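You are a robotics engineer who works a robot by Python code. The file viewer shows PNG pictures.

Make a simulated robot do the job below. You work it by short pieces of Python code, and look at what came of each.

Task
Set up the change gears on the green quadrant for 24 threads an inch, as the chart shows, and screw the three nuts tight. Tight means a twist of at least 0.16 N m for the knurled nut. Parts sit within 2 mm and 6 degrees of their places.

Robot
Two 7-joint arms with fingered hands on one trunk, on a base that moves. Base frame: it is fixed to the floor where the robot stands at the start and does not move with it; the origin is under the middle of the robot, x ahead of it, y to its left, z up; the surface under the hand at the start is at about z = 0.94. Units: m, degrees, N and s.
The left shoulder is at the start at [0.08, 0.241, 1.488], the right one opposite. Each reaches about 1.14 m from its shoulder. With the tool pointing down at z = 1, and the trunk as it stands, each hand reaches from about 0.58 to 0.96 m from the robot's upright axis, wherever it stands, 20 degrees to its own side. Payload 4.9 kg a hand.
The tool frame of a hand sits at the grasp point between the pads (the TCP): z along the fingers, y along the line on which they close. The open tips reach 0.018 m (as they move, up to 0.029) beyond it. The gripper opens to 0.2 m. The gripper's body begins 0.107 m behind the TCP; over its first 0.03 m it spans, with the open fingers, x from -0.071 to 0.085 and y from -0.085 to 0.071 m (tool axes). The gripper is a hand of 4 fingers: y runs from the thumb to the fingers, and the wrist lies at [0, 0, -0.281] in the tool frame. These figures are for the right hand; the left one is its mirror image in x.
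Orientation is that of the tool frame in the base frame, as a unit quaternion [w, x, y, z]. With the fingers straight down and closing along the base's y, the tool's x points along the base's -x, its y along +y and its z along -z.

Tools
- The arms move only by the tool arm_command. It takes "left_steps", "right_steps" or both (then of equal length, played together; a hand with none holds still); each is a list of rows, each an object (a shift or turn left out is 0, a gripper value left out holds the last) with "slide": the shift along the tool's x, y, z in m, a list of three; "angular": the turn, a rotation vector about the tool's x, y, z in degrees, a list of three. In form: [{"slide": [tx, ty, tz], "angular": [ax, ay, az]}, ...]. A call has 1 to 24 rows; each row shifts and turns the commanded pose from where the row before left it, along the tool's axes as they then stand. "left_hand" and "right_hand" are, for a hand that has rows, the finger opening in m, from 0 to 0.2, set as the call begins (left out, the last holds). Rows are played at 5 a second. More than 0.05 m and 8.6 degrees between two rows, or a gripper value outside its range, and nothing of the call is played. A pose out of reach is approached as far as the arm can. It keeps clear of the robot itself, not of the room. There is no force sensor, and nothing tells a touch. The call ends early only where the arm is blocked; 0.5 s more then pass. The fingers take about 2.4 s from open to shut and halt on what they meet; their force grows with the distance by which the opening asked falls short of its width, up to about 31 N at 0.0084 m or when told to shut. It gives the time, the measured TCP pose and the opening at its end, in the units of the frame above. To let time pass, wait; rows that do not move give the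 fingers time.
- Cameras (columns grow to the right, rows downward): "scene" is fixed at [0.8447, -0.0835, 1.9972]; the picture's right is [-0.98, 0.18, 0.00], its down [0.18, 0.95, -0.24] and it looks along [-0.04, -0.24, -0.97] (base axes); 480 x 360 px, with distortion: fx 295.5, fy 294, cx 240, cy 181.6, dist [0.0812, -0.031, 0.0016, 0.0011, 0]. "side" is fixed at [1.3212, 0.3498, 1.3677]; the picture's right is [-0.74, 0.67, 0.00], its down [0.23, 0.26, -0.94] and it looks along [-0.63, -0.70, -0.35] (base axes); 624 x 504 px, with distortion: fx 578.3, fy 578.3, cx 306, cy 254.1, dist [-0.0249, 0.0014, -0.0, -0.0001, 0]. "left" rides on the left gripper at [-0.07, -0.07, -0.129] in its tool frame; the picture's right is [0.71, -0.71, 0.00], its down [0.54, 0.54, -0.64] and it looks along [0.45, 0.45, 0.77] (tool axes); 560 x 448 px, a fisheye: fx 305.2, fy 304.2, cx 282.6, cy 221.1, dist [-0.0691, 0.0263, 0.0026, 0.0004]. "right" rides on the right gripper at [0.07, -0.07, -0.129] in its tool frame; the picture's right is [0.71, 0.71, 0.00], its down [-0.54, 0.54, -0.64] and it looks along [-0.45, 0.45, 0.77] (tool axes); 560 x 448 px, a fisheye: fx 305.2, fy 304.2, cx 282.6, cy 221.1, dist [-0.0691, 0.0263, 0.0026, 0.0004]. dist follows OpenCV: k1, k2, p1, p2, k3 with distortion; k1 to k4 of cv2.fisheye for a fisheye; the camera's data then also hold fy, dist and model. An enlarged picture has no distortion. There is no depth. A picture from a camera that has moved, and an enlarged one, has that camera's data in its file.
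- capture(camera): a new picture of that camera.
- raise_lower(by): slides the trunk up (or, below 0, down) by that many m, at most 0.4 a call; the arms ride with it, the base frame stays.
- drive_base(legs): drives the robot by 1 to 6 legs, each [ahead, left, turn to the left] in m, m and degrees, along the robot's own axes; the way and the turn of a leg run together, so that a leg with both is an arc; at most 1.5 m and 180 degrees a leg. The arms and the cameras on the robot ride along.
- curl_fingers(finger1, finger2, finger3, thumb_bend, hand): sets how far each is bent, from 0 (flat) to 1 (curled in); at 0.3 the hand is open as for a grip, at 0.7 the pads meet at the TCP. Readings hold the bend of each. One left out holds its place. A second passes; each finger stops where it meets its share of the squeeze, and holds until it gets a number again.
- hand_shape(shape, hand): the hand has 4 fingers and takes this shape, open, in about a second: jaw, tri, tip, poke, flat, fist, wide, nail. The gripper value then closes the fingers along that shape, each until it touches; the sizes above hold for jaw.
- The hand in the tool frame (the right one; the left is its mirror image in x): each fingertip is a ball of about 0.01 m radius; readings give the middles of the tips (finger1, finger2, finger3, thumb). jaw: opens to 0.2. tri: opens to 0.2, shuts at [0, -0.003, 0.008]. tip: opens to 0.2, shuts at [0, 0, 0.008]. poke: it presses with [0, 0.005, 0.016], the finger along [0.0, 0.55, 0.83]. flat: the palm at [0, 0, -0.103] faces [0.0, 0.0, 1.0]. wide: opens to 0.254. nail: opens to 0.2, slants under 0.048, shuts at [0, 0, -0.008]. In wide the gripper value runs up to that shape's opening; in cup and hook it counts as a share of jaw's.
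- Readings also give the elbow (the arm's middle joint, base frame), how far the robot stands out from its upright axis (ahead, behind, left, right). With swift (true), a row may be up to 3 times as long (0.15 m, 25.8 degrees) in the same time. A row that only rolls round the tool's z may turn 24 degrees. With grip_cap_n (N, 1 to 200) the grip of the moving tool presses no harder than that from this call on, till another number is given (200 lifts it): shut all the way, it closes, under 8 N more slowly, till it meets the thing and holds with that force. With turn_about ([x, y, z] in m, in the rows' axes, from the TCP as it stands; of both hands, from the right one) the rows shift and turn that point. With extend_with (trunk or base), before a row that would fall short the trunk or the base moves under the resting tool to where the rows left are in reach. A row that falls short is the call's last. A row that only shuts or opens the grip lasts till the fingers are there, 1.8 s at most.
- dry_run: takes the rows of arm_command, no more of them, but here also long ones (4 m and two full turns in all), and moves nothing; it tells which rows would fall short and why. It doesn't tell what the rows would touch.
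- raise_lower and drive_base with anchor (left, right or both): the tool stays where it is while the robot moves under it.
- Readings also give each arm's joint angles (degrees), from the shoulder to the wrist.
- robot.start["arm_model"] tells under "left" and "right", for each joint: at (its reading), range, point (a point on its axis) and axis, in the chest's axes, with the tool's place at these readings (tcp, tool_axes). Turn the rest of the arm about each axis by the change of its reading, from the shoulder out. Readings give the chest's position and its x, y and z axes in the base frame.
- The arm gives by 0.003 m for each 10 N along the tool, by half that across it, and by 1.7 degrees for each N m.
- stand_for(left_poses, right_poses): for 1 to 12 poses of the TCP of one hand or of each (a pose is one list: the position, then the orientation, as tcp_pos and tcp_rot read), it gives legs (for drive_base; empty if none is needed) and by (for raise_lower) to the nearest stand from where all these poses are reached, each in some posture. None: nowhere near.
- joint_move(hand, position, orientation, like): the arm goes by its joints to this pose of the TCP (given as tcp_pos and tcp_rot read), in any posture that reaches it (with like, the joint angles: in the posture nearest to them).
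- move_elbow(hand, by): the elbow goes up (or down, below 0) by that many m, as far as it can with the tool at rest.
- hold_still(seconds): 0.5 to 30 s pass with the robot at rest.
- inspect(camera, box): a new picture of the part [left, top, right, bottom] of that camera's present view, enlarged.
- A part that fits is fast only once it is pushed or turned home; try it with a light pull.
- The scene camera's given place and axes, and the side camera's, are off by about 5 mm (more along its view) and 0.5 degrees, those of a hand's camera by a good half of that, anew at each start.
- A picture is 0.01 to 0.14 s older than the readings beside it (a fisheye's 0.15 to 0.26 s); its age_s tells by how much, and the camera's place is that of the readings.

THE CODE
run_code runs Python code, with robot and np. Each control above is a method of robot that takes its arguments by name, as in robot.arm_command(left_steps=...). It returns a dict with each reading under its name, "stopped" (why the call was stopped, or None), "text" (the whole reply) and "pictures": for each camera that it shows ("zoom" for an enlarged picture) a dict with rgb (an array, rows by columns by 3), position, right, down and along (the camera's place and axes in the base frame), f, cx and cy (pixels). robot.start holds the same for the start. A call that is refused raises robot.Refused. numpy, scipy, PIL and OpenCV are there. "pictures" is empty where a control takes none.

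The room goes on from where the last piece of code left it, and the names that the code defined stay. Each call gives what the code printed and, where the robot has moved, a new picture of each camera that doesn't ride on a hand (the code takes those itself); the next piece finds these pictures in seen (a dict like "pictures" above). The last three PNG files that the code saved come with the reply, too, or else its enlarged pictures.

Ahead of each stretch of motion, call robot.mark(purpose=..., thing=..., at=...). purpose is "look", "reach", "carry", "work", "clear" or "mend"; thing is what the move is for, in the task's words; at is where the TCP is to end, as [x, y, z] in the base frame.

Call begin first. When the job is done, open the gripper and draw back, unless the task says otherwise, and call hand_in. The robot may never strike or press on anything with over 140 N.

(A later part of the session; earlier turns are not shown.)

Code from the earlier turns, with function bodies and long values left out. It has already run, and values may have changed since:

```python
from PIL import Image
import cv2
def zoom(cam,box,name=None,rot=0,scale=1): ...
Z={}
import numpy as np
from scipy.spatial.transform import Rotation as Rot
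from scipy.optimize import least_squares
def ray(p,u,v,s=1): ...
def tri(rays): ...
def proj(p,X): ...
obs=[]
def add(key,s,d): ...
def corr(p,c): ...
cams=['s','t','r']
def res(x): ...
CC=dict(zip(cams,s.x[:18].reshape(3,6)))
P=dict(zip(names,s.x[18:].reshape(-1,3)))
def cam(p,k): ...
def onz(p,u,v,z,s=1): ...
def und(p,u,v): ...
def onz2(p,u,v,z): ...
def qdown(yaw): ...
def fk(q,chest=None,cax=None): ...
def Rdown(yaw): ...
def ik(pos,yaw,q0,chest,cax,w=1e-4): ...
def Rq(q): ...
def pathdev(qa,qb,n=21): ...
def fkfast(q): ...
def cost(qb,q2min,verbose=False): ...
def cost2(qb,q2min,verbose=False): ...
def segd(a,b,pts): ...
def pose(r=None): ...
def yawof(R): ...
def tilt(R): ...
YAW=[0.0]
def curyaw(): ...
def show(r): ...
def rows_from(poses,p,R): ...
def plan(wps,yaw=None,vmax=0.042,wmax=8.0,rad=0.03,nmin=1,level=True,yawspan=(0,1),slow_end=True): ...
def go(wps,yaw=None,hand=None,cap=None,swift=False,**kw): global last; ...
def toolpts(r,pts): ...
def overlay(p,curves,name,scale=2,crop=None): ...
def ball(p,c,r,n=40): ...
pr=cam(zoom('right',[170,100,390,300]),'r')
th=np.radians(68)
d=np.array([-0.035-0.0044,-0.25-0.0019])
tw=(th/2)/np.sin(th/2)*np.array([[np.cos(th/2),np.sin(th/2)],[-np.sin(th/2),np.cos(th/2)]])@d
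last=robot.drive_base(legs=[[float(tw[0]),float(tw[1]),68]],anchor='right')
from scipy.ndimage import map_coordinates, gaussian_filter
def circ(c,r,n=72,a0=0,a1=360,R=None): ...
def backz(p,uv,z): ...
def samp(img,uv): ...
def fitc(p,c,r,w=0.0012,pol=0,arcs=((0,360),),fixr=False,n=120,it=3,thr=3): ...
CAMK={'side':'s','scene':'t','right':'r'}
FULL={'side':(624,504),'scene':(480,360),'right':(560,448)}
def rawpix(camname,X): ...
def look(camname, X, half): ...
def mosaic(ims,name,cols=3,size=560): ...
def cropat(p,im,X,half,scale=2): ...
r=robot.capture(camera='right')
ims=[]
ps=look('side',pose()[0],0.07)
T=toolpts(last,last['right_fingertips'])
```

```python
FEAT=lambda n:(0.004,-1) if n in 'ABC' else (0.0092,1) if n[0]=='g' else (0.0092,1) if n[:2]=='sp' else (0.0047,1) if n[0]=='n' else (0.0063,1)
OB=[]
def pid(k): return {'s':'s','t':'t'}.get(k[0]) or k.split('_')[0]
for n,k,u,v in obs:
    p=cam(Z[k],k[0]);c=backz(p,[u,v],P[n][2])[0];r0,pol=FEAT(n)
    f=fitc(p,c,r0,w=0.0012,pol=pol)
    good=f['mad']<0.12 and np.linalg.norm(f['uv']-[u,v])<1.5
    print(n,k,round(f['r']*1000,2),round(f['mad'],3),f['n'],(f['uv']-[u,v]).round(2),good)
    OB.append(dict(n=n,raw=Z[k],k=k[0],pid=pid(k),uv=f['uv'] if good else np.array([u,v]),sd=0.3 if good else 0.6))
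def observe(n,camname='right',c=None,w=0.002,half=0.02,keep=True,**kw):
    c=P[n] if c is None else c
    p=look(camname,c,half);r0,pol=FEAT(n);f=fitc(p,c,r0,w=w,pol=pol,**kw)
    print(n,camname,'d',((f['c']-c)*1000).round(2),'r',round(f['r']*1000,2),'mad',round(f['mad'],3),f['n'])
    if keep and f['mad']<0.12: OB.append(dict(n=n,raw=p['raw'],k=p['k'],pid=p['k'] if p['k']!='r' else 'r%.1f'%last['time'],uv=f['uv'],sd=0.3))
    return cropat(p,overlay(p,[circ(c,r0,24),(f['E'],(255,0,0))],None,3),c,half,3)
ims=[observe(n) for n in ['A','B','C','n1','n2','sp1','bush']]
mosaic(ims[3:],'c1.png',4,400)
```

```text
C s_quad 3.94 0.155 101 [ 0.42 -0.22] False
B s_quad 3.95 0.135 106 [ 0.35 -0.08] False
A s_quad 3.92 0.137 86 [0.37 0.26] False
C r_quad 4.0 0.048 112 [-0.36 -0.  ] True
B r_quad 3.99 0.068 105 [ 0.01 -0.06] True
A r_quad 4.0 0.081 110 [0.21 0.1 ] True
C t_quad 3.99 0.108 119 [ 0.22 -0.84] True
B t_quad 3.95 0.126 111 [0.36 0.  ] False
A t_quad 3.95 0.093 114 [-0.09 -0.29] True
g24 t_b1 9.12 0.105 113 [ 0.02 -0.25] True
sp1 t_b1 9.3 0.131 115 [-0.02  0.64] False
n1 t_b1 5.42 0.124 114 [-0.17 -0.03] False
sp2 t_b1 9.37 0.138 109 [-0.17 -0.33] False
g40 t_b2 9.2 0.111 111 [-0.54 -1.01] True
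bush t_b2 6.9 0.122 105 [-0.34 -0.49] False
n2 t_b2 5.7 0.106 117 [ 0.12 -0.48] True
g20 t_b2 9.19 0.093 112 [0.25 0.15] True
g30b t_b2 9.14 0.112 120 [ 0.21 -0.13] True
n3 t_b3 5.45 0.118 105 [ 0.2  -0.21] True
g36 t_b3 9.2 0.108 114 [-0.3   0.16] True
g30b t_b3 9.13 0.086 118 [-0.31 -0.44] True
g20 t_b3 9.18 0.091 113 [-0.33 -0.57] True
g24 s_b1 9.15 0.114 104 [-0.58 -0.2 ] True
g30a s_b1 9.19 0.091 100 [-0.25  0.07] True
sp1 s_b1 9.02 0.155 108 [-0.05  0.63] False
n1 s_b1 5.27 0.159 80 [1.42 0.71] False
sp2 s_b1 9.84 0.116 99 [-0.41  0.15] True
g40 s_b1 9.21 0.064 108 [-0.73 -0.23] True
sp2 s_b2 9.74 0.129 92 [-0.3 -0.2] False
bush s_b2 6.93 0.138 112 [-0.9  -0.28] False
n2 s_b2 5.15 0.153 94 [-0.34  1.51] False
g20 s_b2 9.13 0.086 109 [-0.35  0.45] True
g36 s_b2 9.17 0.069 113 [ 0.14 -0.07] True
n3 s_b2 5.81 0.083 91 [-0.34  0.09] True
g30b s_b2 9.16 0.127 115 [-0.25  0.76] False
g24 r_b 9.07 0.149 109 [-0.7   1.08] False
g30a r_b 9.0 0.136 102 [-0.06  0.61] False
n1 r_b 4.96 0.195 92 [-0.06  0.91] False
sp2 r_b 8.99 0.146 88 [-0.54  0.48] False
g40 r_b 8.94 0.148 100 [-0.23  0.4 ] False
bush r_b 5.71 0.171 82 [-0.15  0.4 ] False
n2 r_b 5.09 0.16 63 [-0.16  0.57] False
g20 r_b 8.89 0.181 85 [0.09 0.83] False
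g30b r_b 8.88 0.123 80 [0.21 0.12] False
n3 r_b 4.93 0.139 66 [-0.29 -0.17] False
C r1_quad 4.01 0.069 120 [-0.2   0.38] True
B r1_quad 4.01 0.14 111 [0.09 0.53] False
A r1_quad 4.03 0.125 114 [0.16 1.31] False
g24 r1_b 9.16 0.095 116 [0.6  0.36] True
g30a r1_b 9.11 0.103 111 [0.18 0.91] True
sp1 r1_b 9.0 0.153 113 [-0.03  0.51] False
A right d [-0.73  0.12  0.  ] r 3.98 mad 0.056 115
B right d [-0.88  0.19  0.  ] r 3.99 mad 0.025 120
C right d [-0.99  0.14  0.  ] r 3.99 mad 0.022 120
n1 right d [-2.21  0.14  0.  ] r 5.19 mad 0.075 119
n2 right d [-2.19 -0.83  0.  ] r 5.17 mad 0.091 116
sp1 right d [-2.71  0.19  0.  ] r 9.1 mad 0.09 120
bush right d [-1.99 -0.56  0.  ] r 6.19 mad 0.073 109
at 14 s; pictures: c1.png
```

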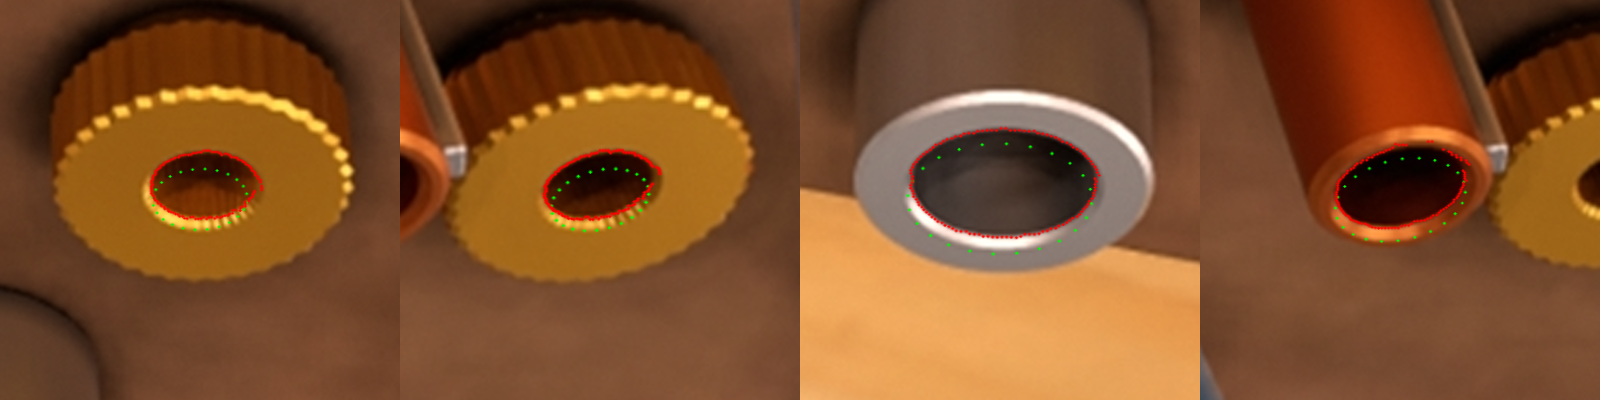

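```python
OB=[o for o in OB if not (o['pid']=='r13.9' and o['n'] not in 'ABC')]
for o in OB:
    if o['n'][0]=='n' or o['n'][:2]=='sp' or o['n']=='bush': o['sd']=0.9
def bundle(verbose=True):
    global CC,P,PE
    nm=sorted({o['n'] for o in OB});pids=sorted({o['pid'] for o in OB if o['k']=='r'})
    x0=np.r_[np.concatenate([CC[c] for c in cams]),np.zeros(6*len(pids)),np.concatenate([P[n] for n in nm])]
    Rr=np.array([np.stack([o['raw']['right'],o['raw']['down'],o['raw']['along']],1) for o in OB]);U,_,Vt=np.linalg.svd(Rr);Rr=U@Vt
    pos=np.array([o['raw']['position'] for o in OB]);F=np.array([o['raw']['f'] for o in OB]);C0=np.array([[o['raw']['cx'],o['raw']['cy']] for o in OB])
    UV=np.array([o['uv'] for o in OB]);SD=np.array([o['sd'] for o in OB])
    ci=np.array([cams.index(o['k']) for o in OB]);ni=np.array([nm.index(o['n']) for o in OB]);pi=np.array([pids.index(o['pid']) if o['k']=='r' else len(pids) for o in OB])
    def res(x):
        C=x[:18].reshape(3,6);E=np.vstack([x[18:18+6*len(pids)].reshape(-1,6),np.zeros(6)]);X=x[18+6*len(pids):].reshape(-1,3)
        # hand pose error: base-frame shift and turn about a point near the TCP
        Re=Rot.from_rotvec(E[:,3:]).as_matrix()[pi];piv=pos+0.16*Rr[:,:,2]
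        R1=Re@Rr;p1=piv+np.einsum('nij,nj->ni',Re,pos-piv)+E[pi,:3]
        R2=R1@Rot.from_rotvec(C[:,3:]).as_matrix()[ci];p2=p1+np.einsum('nij,nj->ni',R1,C[ci,:3])
        Y=np.einsum('nji,nj->ni',R2,X[ni]-p2)
        out=[((C0+F[:,None]*Y[:,:2]/Y[:,2:]-UV)/SD[:,None]).ravel()]
        for i,sc in enumerate([1,1,0.5]): out+=[C[i,:3]/(0.004*sc),C[i,3:]/(np.radians(0.4)*sc)]
        out+=[E[:-1,:3].ravel()/0.00025,E[:-1,3:].ravel()/np.radians(0.08)]
        g=lambda n:X[nm.index(n)]
        out.append([(g(a)[2]-g(b)[2]-dz)/0.0001 for a,b,dz in [('A','B',0),('A','C',0),('g24','g36',0),('g24','g40',0),('g24','g20',0),('g24','g30a',0),('g24','g30b',0),('n1','n2',0),('n1','n3',0),('sp1','sp2',0),('sp1','g24',0),('g24','n1',0.006)]])
        return np.concatenate(out)
    s=least_squares(res,x0,x_scale=0.001,loss='soft_l1',f_scale=2.0)
    CC=dict(zip(cams,s.x[:18].reshape(3,6)));PE=dict(zip(pids,s.x[18:18+6*len(pids)].reshape(-1,6)));P.update(dict(zip(nm,s.x[18+6*len(pids):].reshape(-1,3))))
    cov=np.linalg.inv(s.jac.T@s.jac);sd=np.sqrt(np.diag(cov))
    if verbose:
        for i,c in enumerate(cams): print(c,(CC[c][:3]*1000).round(2),np.degrees(CC[c][3:]).round(3),'sd',(sd[6*i:6*i+3]*1000).round(2))
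        for k in PE: print(k,(PE[k][:3]*1000).round(2),np.degrees(PE[k][3:]).round(2))
        for i,n in enumerate(nm): print(n,(P[n]*1000).round(1),(sd[18+6*len(pids)+3*i:][:3]*1000).round(2))
        print('rms',np.sqrt(np.mean(s.fun[:2*len(OB)]**2)),'AB BC',np.linalg.norm(P['A']-P['B']),np.linalg.norm(P['C']-P['B']))
bundle()
def az(v): return float(np.degrees(np.arctan2(v[1],v[0])))
k,e=tri([ray(cam(Z['t_b2'],'t'),885,298,2.5),ray(cam(Z['s_b2'],'s'),439,123,2)])
print('key',(k-P['bush'])*1000,e,az(k-P['bush']))
for n,key,uv in [('g36','t_b3',(740,684)),('g20','t_b3',(799,209)),('g20','t_b2',(767,774))]:
    p=cam(Z[key],'t');o=[o for o in OB if o['n']==n and o['raw'] is Z[key]][0]
    v=onz(p,*uv,P[n][2],2.5)-backz(p,o['uv'],P[n][2])[0];print(n,v*1000,az(v))
```

```text
s [ 0.24 -0.28  0.06] [-0.16  -0.109 -0.199] sd [2.58 2.13 3.1 ]
t [ 0.37 -0.61  8.13] [-0.162  0.047 -0.029] sd [2.77 2.71 2.8 ]
r [-0.24  2.33 -0.16] [-0.416  0.075 -0.075] sd [0.84 1.41 1.47]
r [-0.02  0.    0.  ] [-0.04 -0.05  0.01]
r1 [-0.5  -0.19 -0.08] [-0.01  0.05 -0.03]
r13.9 [0.58 0.2  0.1 ] [ 0.09 -0.08  0.04]
A [ 543.  -344.6 1019. ] [0.96 1.08 2.07]
B [ 518.4 -399.6 1019. ] [0.9  0.98 2.07]
C [ 493.7 -454.7 1019. ] [0.85 0.89 2.07]
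bush [ 794.9 -377.2  994.9] [1.06 1.14 2.11]
g20 [ 839.9 -274.3  972.2] [1.2  1.3  2.11]
g24 [ 772.  -579.1  972.2] [0.86 0.77 2.11]
g30a [ 865.3 -590.4  972.2] [1.01 0.88 2.11]
g30b [ 938.2 -280.8  972.2] [1.34 1.38 2.11]
g36 [ 869.  -168.3  972.2] [1.38 1.54 2.11]
g40 [ 891.9 -412.3  972.2] [1.13 1.11 2.11]
n1 [ 852.5 -491.9  966.1] [1.05 1.02 2.11]
n2 [ 824.4 -334.7  966.1] [1.16 1.24 2.11]
n3 [ 972.5 -187.9  966.1] [1.52 1.63 2.11]
sp1 [ 901.3 -512.6  972.1] [1.11 1.05 2.11]
sp2 [ 795.8 -478.8  972.1] [0.98 0.97 2.11]
rms 0.4414289917964769 AB BC 0.060295402090874556 0.06034209676779505
key [-1.9732  9.77   -2.9476] [np.float64(0.0), np.float64(0.0)] 101.41799877163258
g36 [3.8668 9.7133 0.    ] 68.29298049295086
g20 [ 0.2599 10.4163  0.    ] 88.57067460091567
g20 [ 0.5606 10.2072  0.    ] 86.85665124584294
at 14 s; pictures: none, as the robot has not moved
```

```python
b=P['bush']
robot.mark(purpose='reach',thing='keyed bush',at=[b[0],b[1],0.993])
r=go([(b[0]-0.005,b[1]-0.004,1.075),(b[0],b[1],1.03)],yaw=-33.6,hand=0.044,rad=0.05)
print(r['right_fingertips'])
r=robot.capture(camera='right');Image.fromarray(r['pictures']['right']['rgb']).resize((1120,896)).save('c3.png')
```

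```text
9 rows t 16.9 pos [ 0.7926 -0.3786  1.0292] yaw -33.72 tilt [-0.08  0.14] w 0.0444 q [-44.1, -56.0, 97.5, 101.9, 57.6, -102.6, -24.7] elbow [0.4248, -0.5654, 1.242] stopped None
[[0.031, 0.0001, 0.008], [0.0005, 0.031, 0.0084], [-0.031, 0.0002, 0.0081], [0.0005, -0.0321, 0.0089]]
at 17 s; pictures: scene, side, c3.png
```

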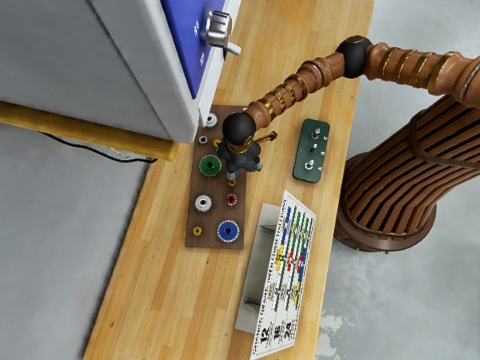

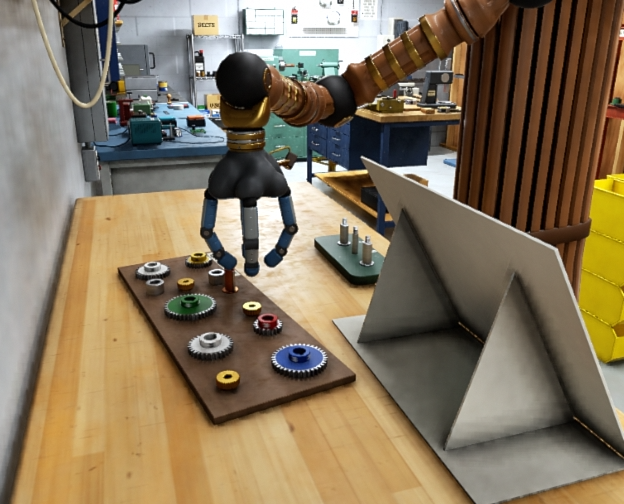

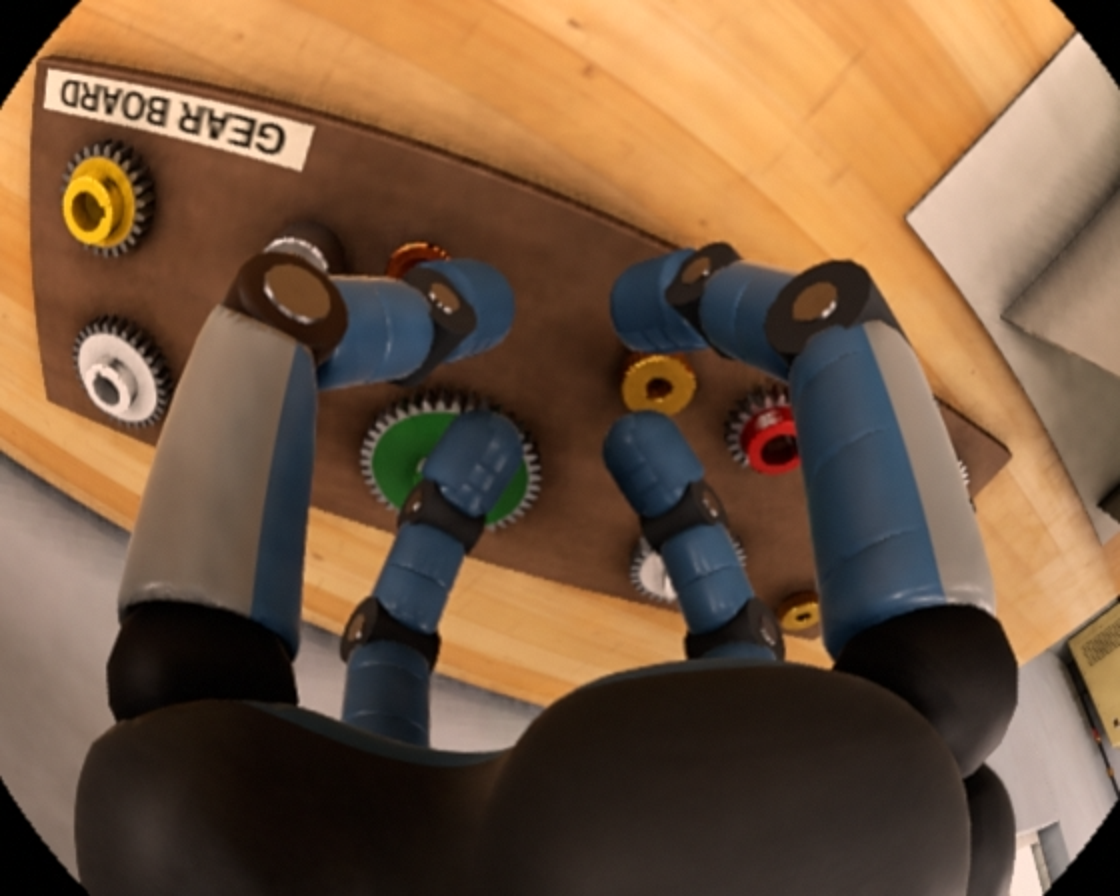

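```python
Z['s3_b']=zoom('side',[170,235,294,335],'c1.png',0,2)
Z['t3_b']=zoom('scene',[190,120,260,190],'c2.png',0,2.5)
Z['r3_b']=zoom('right',[110,90,290,240],'c3.png',0,2)
```

```text
at 17 s; pictures: c1.png, c2.png, c3.png
```

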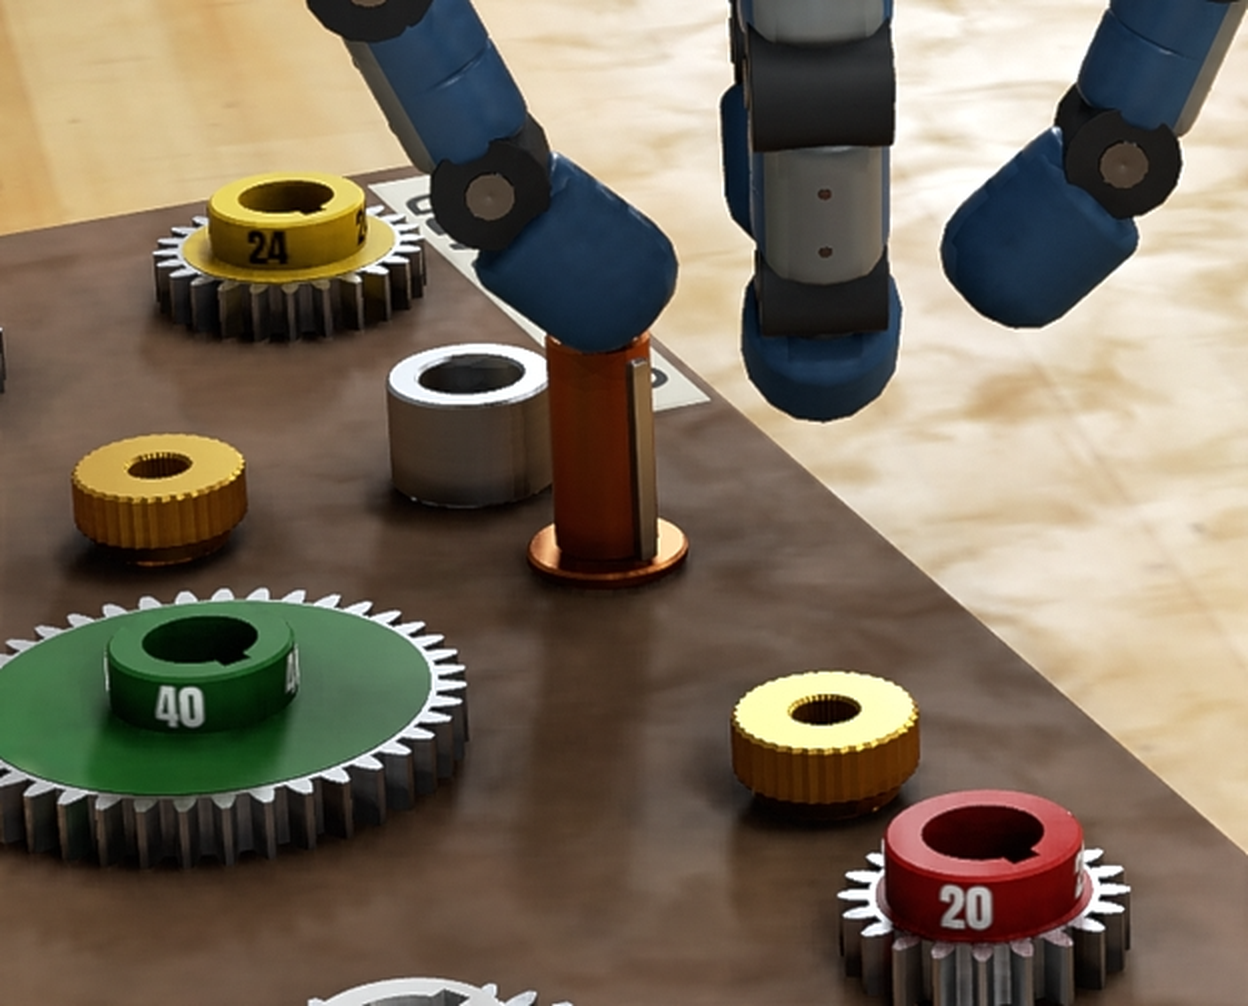

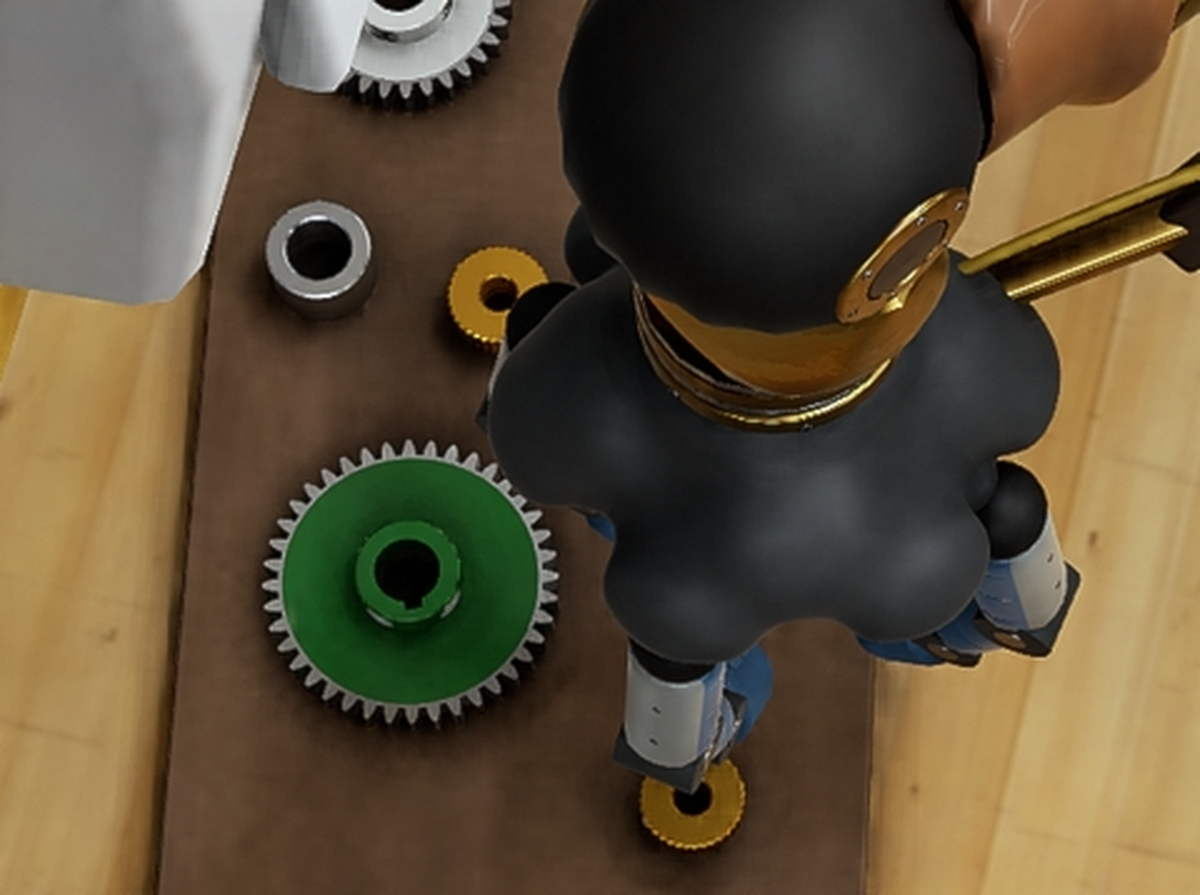

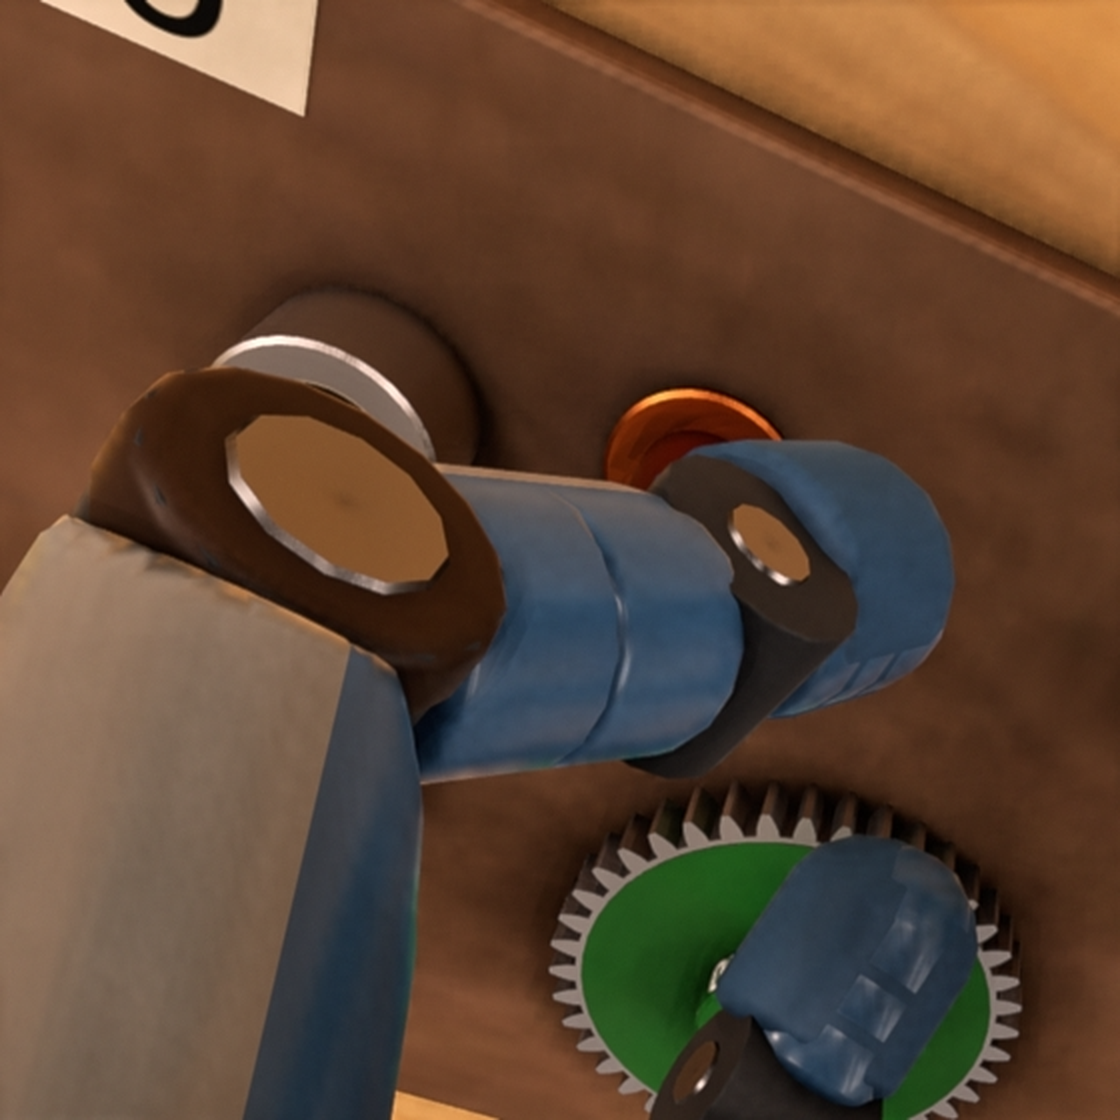

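```python
ps=cam(Z['s3_b'],'s');pr=cam(Z['r3_b'],'r')
zb=P['g24'][2]-0.020
c=onz(ps,608,546,zb+0.002,2);print(c)
f=fitc(pr,c,0.0135,w=0.003,arcs=((130,290),),pol=-1);print(f['c'],f['r'],f['mad'])
a=overlay(pr,[circ(c,0.0135,36),(f['E'],(0,0,255))],None);b=overlay(ps,[circ(c,0.0135,36),circ(c+[0,0,0.0408],0.009,36)],None)
mosaic([cropat(pr,a,c,0.03),cropat(ps,b,c+[0,0,0.02],0.04)],'c1.png',2,600)
ims=[observe(n,keep=True) for n in ['g24','g30a']]+[observe(n,'side',keep=False) for n in ['g24','g40','g20','g36','n1','n2','n3','sp1','sp2','A','B','C']]
mosaic(ims,'c2.png',5,300)
```

```text
[ 0.7985 -0.4333  0.9542]
[ 0.7991 -0.4316  0.9542] 0.01361986114896674 0.05958337537764237
g24 right d [0.35 0.37 0.  ] r 9.27 mad 0.05 112
g30a right d [0.77 0.39 0.  ] r 9.26 mad 0.057 116
g24 side d [0.1 0.  0. ] r 9.15 mad 0.095 110
g40 side d [0.03 0.07 0.  ] r 9.22 mad 0.083 113
g20 side d [0.1  0.18 0.  ] r 9.17 mad 0.05 113
g36 side d [0.01 0.14 0.  ] r 9.22 mad 0.031 112
n1 side d [0.43 0.1  0.  ] r 5.87 mad 0.147 103
n2 side d [0.4  0.14 0.  ] r 5.86 mad 0.064 120
n3 side d [0.84 0.9  0.  ] r 5.18 mad 0.094 118
sp1 side d [0.71 0.92 0.  ] r 9.01 mad 0.168 114
sp2 side d [ 0.13 -0.14  0.  ] r 9.83 mad 0.107 99
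A side d [-0.21  0.24  0.  ] r 4.11 mad 0.243 106
B side d [-0.09  0.17  0.  ] r 4.04 mad 0.201 109
C side d [-0.27 -0.12  0.  ] r 3.99 mad 0.189 103
at 17 s; pictures: c1.png, c2.png
```

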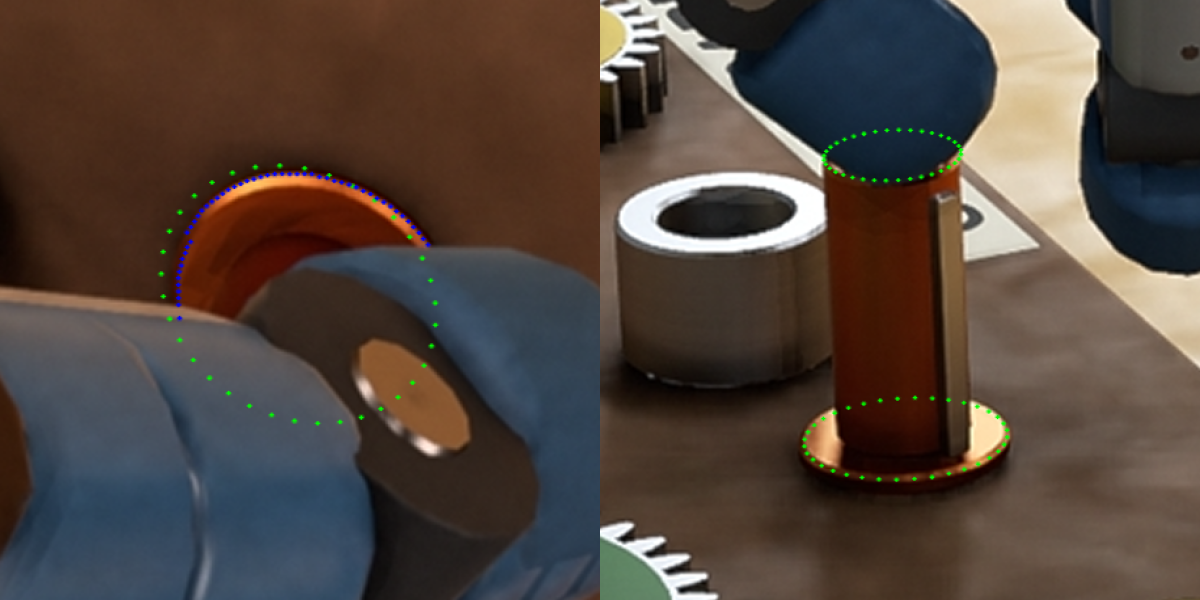

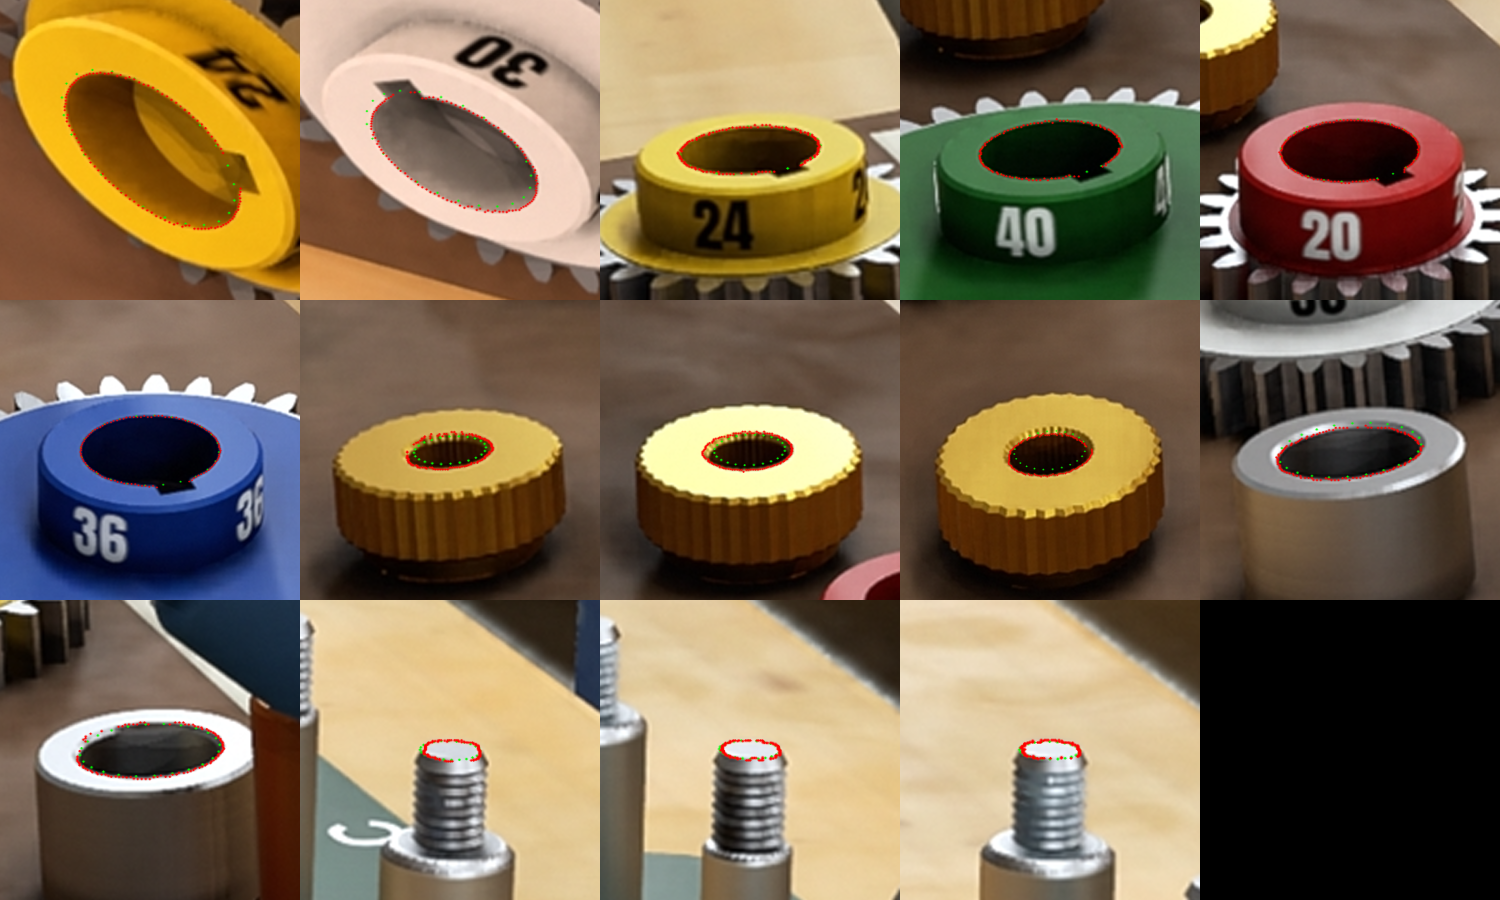

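```python
bundle(False)
b=np.array([0.7988,-0.4325,0.9952])
robot.mark(purpose='reach',thing='keyed bush',at=[b[0],b[1],0.993])
r=go([(b[0],b[1],1.026)],nmin=3)
p=look('right',b,0.035);Image.fromarray(overlay(p,[circ(b,0.008,36),circ(b-[0,0,0.041],0.0137,36)],None)).save('c1.png')
p2=look('side',b,0.04);overlay(p2,[circ(b,0.008,36),circ(b-[0,0,0.041],0.0137,36)],'c2.png');
```

```text
3 rows t 18.0 pos [ 0.802  -0.4317  1.0262] yaw -33.50 tilt [ 0.23 -0.43] w 0.0444 q [-41.7, -57.2, 98.4, 97.9, 57.6, -101.1, -30.9] elbow [0.4118, -0.5765, 1.2504] stopped None
at 18 s; pictures: scene, side, c1.png, c2.png
```

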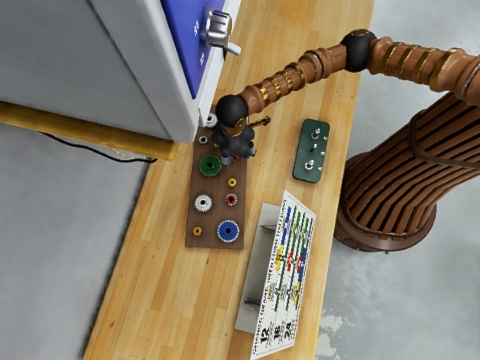

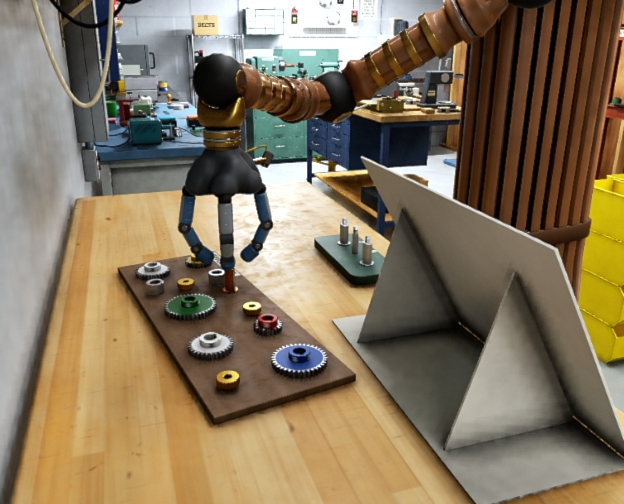

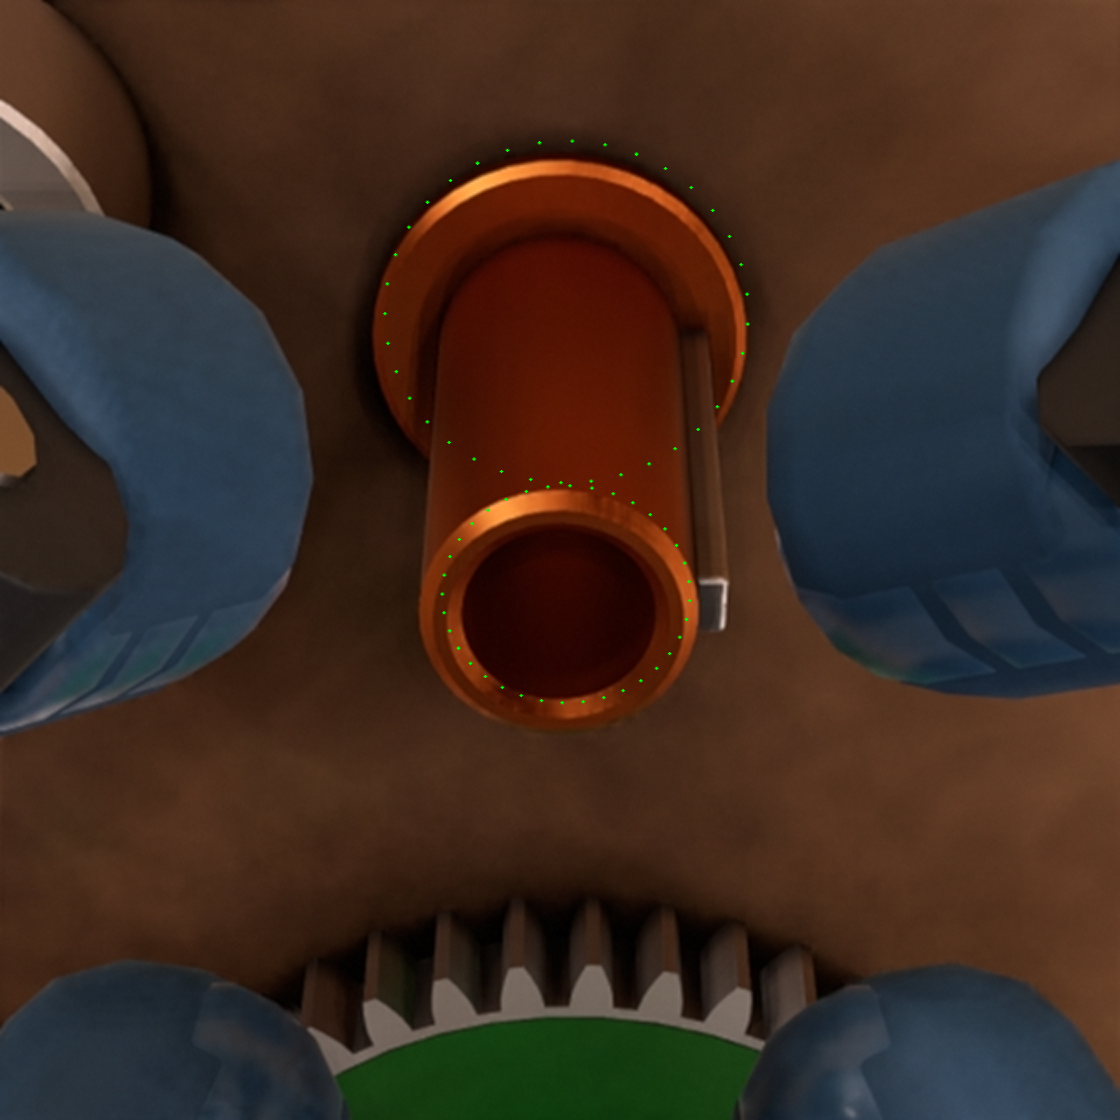

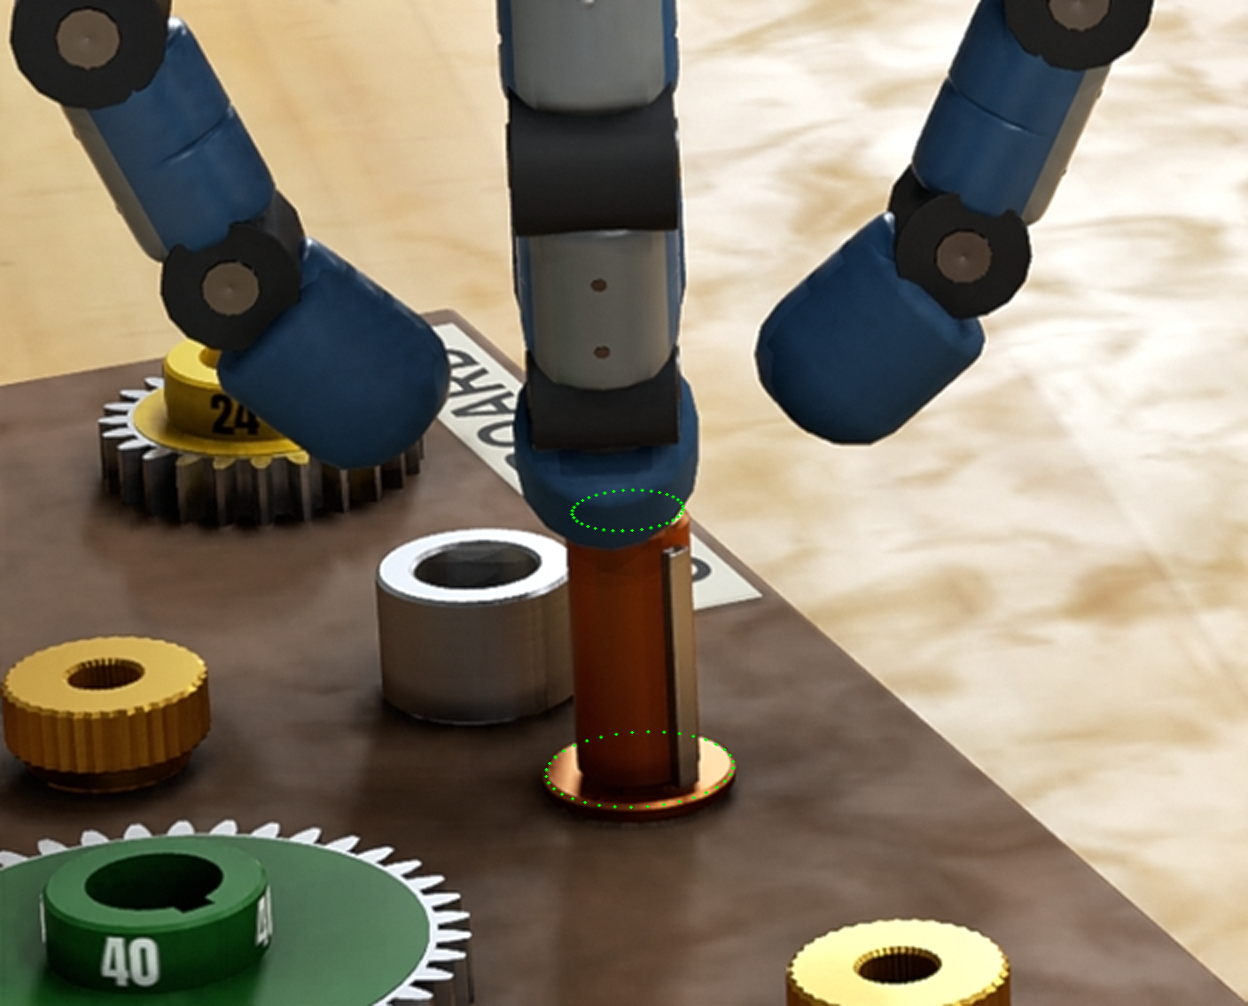

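```python
last=robot.hold_still(seconds=0.5);show(last)
p=look('right',b,0.035);print(p['raw']['position'])
f=fitc(p,b-[0,0,0.001],0.0062,pol=1,w=0.002);print(f['c'],f['r'],f['mad'])
f2=fitc(p,b-[0,0,0.041],0.0137,pol=-1,w=0.002,arcs=((90,290),));print(f2['c'],f2['r'],f2['mad'])
overlay(p,[f['E'],f2['E']],'c1.png');
```

```text
t 18.5 pos [ 0.8016 -0.4317  1.0262] yaw -33.61 tilt [ 0.01 -0.36] w 0.0444 q [-41.7, -57.2, 98.3, 98.0, 57.5, -101.1, -30.8] elbow [0.4103, -0.5792, 1.2529] stopped None
[ 0.7036 -0.4515  1.1568]
[ 0.7996 -0.4327  0.9942] 0.006945586248612768 0.1304950557186506
[ 0.8002 -0.4323  0.9542] 0.014086838427671106 0.02215176398186018
at 18 s; pictures: scene, side, c1.png
```

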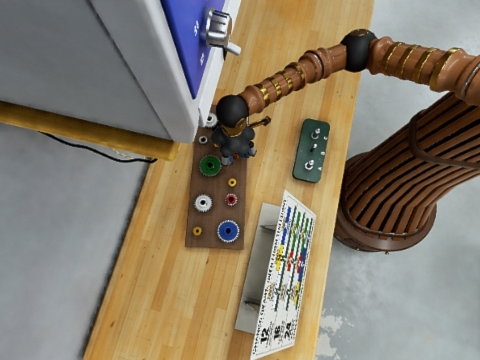

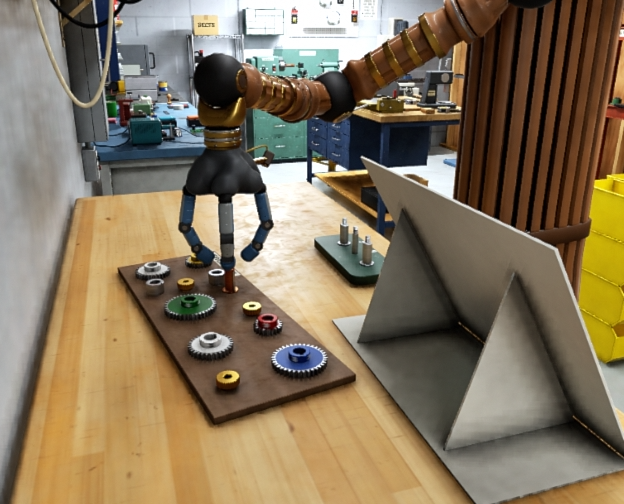

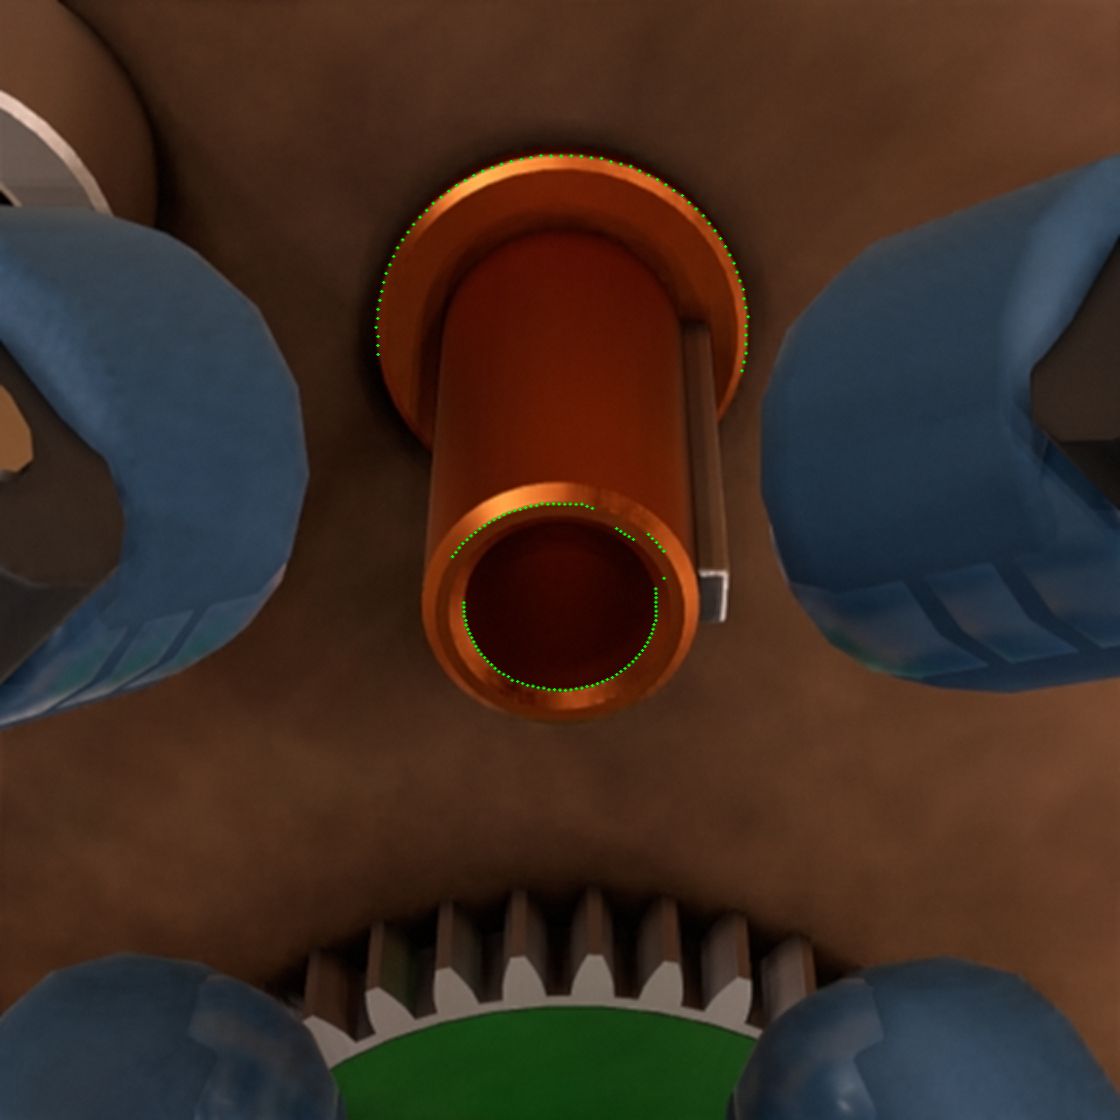

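```python
CMD=dict(p=pose()[0].copy(),R=Rot.from_rotvec(Rot.from_matrix(pose()[1]@Rdown(-33.6).T).as_rotvec()*0.7).as_matrix()@Rdown(-33.6),yaw=-33.6)
def plan(wps,yaw=None,vmax=0.042,wmax=8.0,rad=0.03,nmin=1,yawspan=(0,1),slow_end=True,Rend=None):
    p,R,y0=CMD['p'],CMD['R'],CMD['yaw'];y1=y0 if yaw is None else yaw
    W=[p]+[np.array(w,float) for w in wps];pts=[W[0]]
    for i in range(1,len(W)-1):
        a,b_,c=W[i-1:i+2];la,lc=np.linalg.norm(a-b_),np.linalg.norm(c-b_)
        ra=min(rad,la*0.5);rc=min(rad,lc*0.5)
        s,e=b_+(a-b_)*ra/la,b_+(c-b_)*rc/lc
        pts+=[(1-t)**2*s+2*t*(1-t)*b_+t*t*e for t in np.linspace(0,1,9)]
    pts.append(W[-1]);pts=np.array(pts)
    L=np.r_[0,np.cumsum(np.linalg.norm(np.diff(pts,axis=0),axis=1))]+np.arange(len(pts))*1e-9
    e0=Rot.from_matrix(R@Rdown(y0).T).as_rotvec();e1=np.zeros(3) if Rend is None else np.array(Rend)
    for n in range(nmin,60):
        w=np.ones(n)
        if n>=4: w[0]=0.45;w[-1]=0.25 if slow_end else 0.6
        if n>=6: w[1]=0.8;w[-2]=0.55
        if n>=10: w[0]=0.3;w[1]=0.6;w[2]=0.85;w[-1]=0.15;w[-2]=0.4;w[-3]=0.7
        s=np.cumsum(w)/w.sum()
        ys=np.clip((s-yawspan[0])/(yawspan[1]-yawspan[0]),0,1)
        if L[-1]*w.max()/w.sum()<=vmax and abs(y1-y0)*np.diff(np.r_[0,ys]).max()<=wmax: break
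    out=[]
    for si,yi in zip(s,ys):
        pi=np.array([np.interp(si*L[-1],L,pts[:,k]) for k in range(3)])
        out.append((pi,Rot.from_rotvec(e0*(1-si)+e1*si).as_matrix()@Rdown(y0+(y1-y0)*yi)))
    return out,y1
LOG=[]
ZERO={'slide':[0,0,0],'angular':[0,0,0]}
def play(poses,y1,hand=None,cap=None,swift=False,settle=1,pre=0,quiet=False):
    global last
    rows=[ZERO]*pre+rows_from(poses,CMD['p'],CMD['R'])+[ZERO]*settle
    for i in range(0,len(rows),24):
        a=dict(right_steps=rows[i:i+24])
        if hand is not None and i==0: a['right_hand']=hand
        if cap is not None: a['grip_cap_n']=cap
        if swift: a['swift']=True
        last=robot.arm_command(**a)
        if last['stopped']: print('STOPPED',last['stopped']);break
    if poses: CMD['p'],CMD['R']=poses[-1]
    CMD['yaw']=y1;YAW[0]=y1
    p,R=pose();e=(p-CMD['p'])*1000;er=np.degrees(Rot.from_matrix(R@CMD['R'].T).as_rotvec());LOG.append((last['time'],e,er))
    if not quiet:
        print(len(rows),'rows t',last['time'],'pos',p,'err',e.round(1),'rot err',er.round(2),'w',last['right_width'],'q',last['right_joint angles'],'elbow',last['right_elbow'])
    return last
def go(wps,yaw=None,hand=None,cap=None,swift=False,settle=1,pre=0,**kw):
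    poses,y1=plan(wps,yaw,**kw);return play(poses,y1,hand,cap,swift,settle,pre)
def grip(w,cap=None,n=1):
    play([],CMD['yaw'],hand=w,cap=cap,settle=n);print('tips',(np.array(last['right_fingertips'])*1000).round(1).tolist())
b=np.array([0.7999,-0.4325,0.9952])
go([(b[0],b[1],0.993)],nmin=4,settle=2)
p=look('right',b,0.035);overlay(p,[circ(b,0.008,36),circ(b-[0,0,0.041],0.014,36)],'c1.png');
```

```text
6 rows t 19.7 pos [ 0.7988 -0.4337  0.9934] err [-1.1 -1.2  0.4] rot err [ 0.08 -0.14  0.14] w 0.0444 q [-40.9, -55.4, 96.2, 96.0, 55.9, -98.2, -32.3] elbow [0.4052, -0.5736, 1.2379]
at 20 s; pictures: scene, side, c1.png
```

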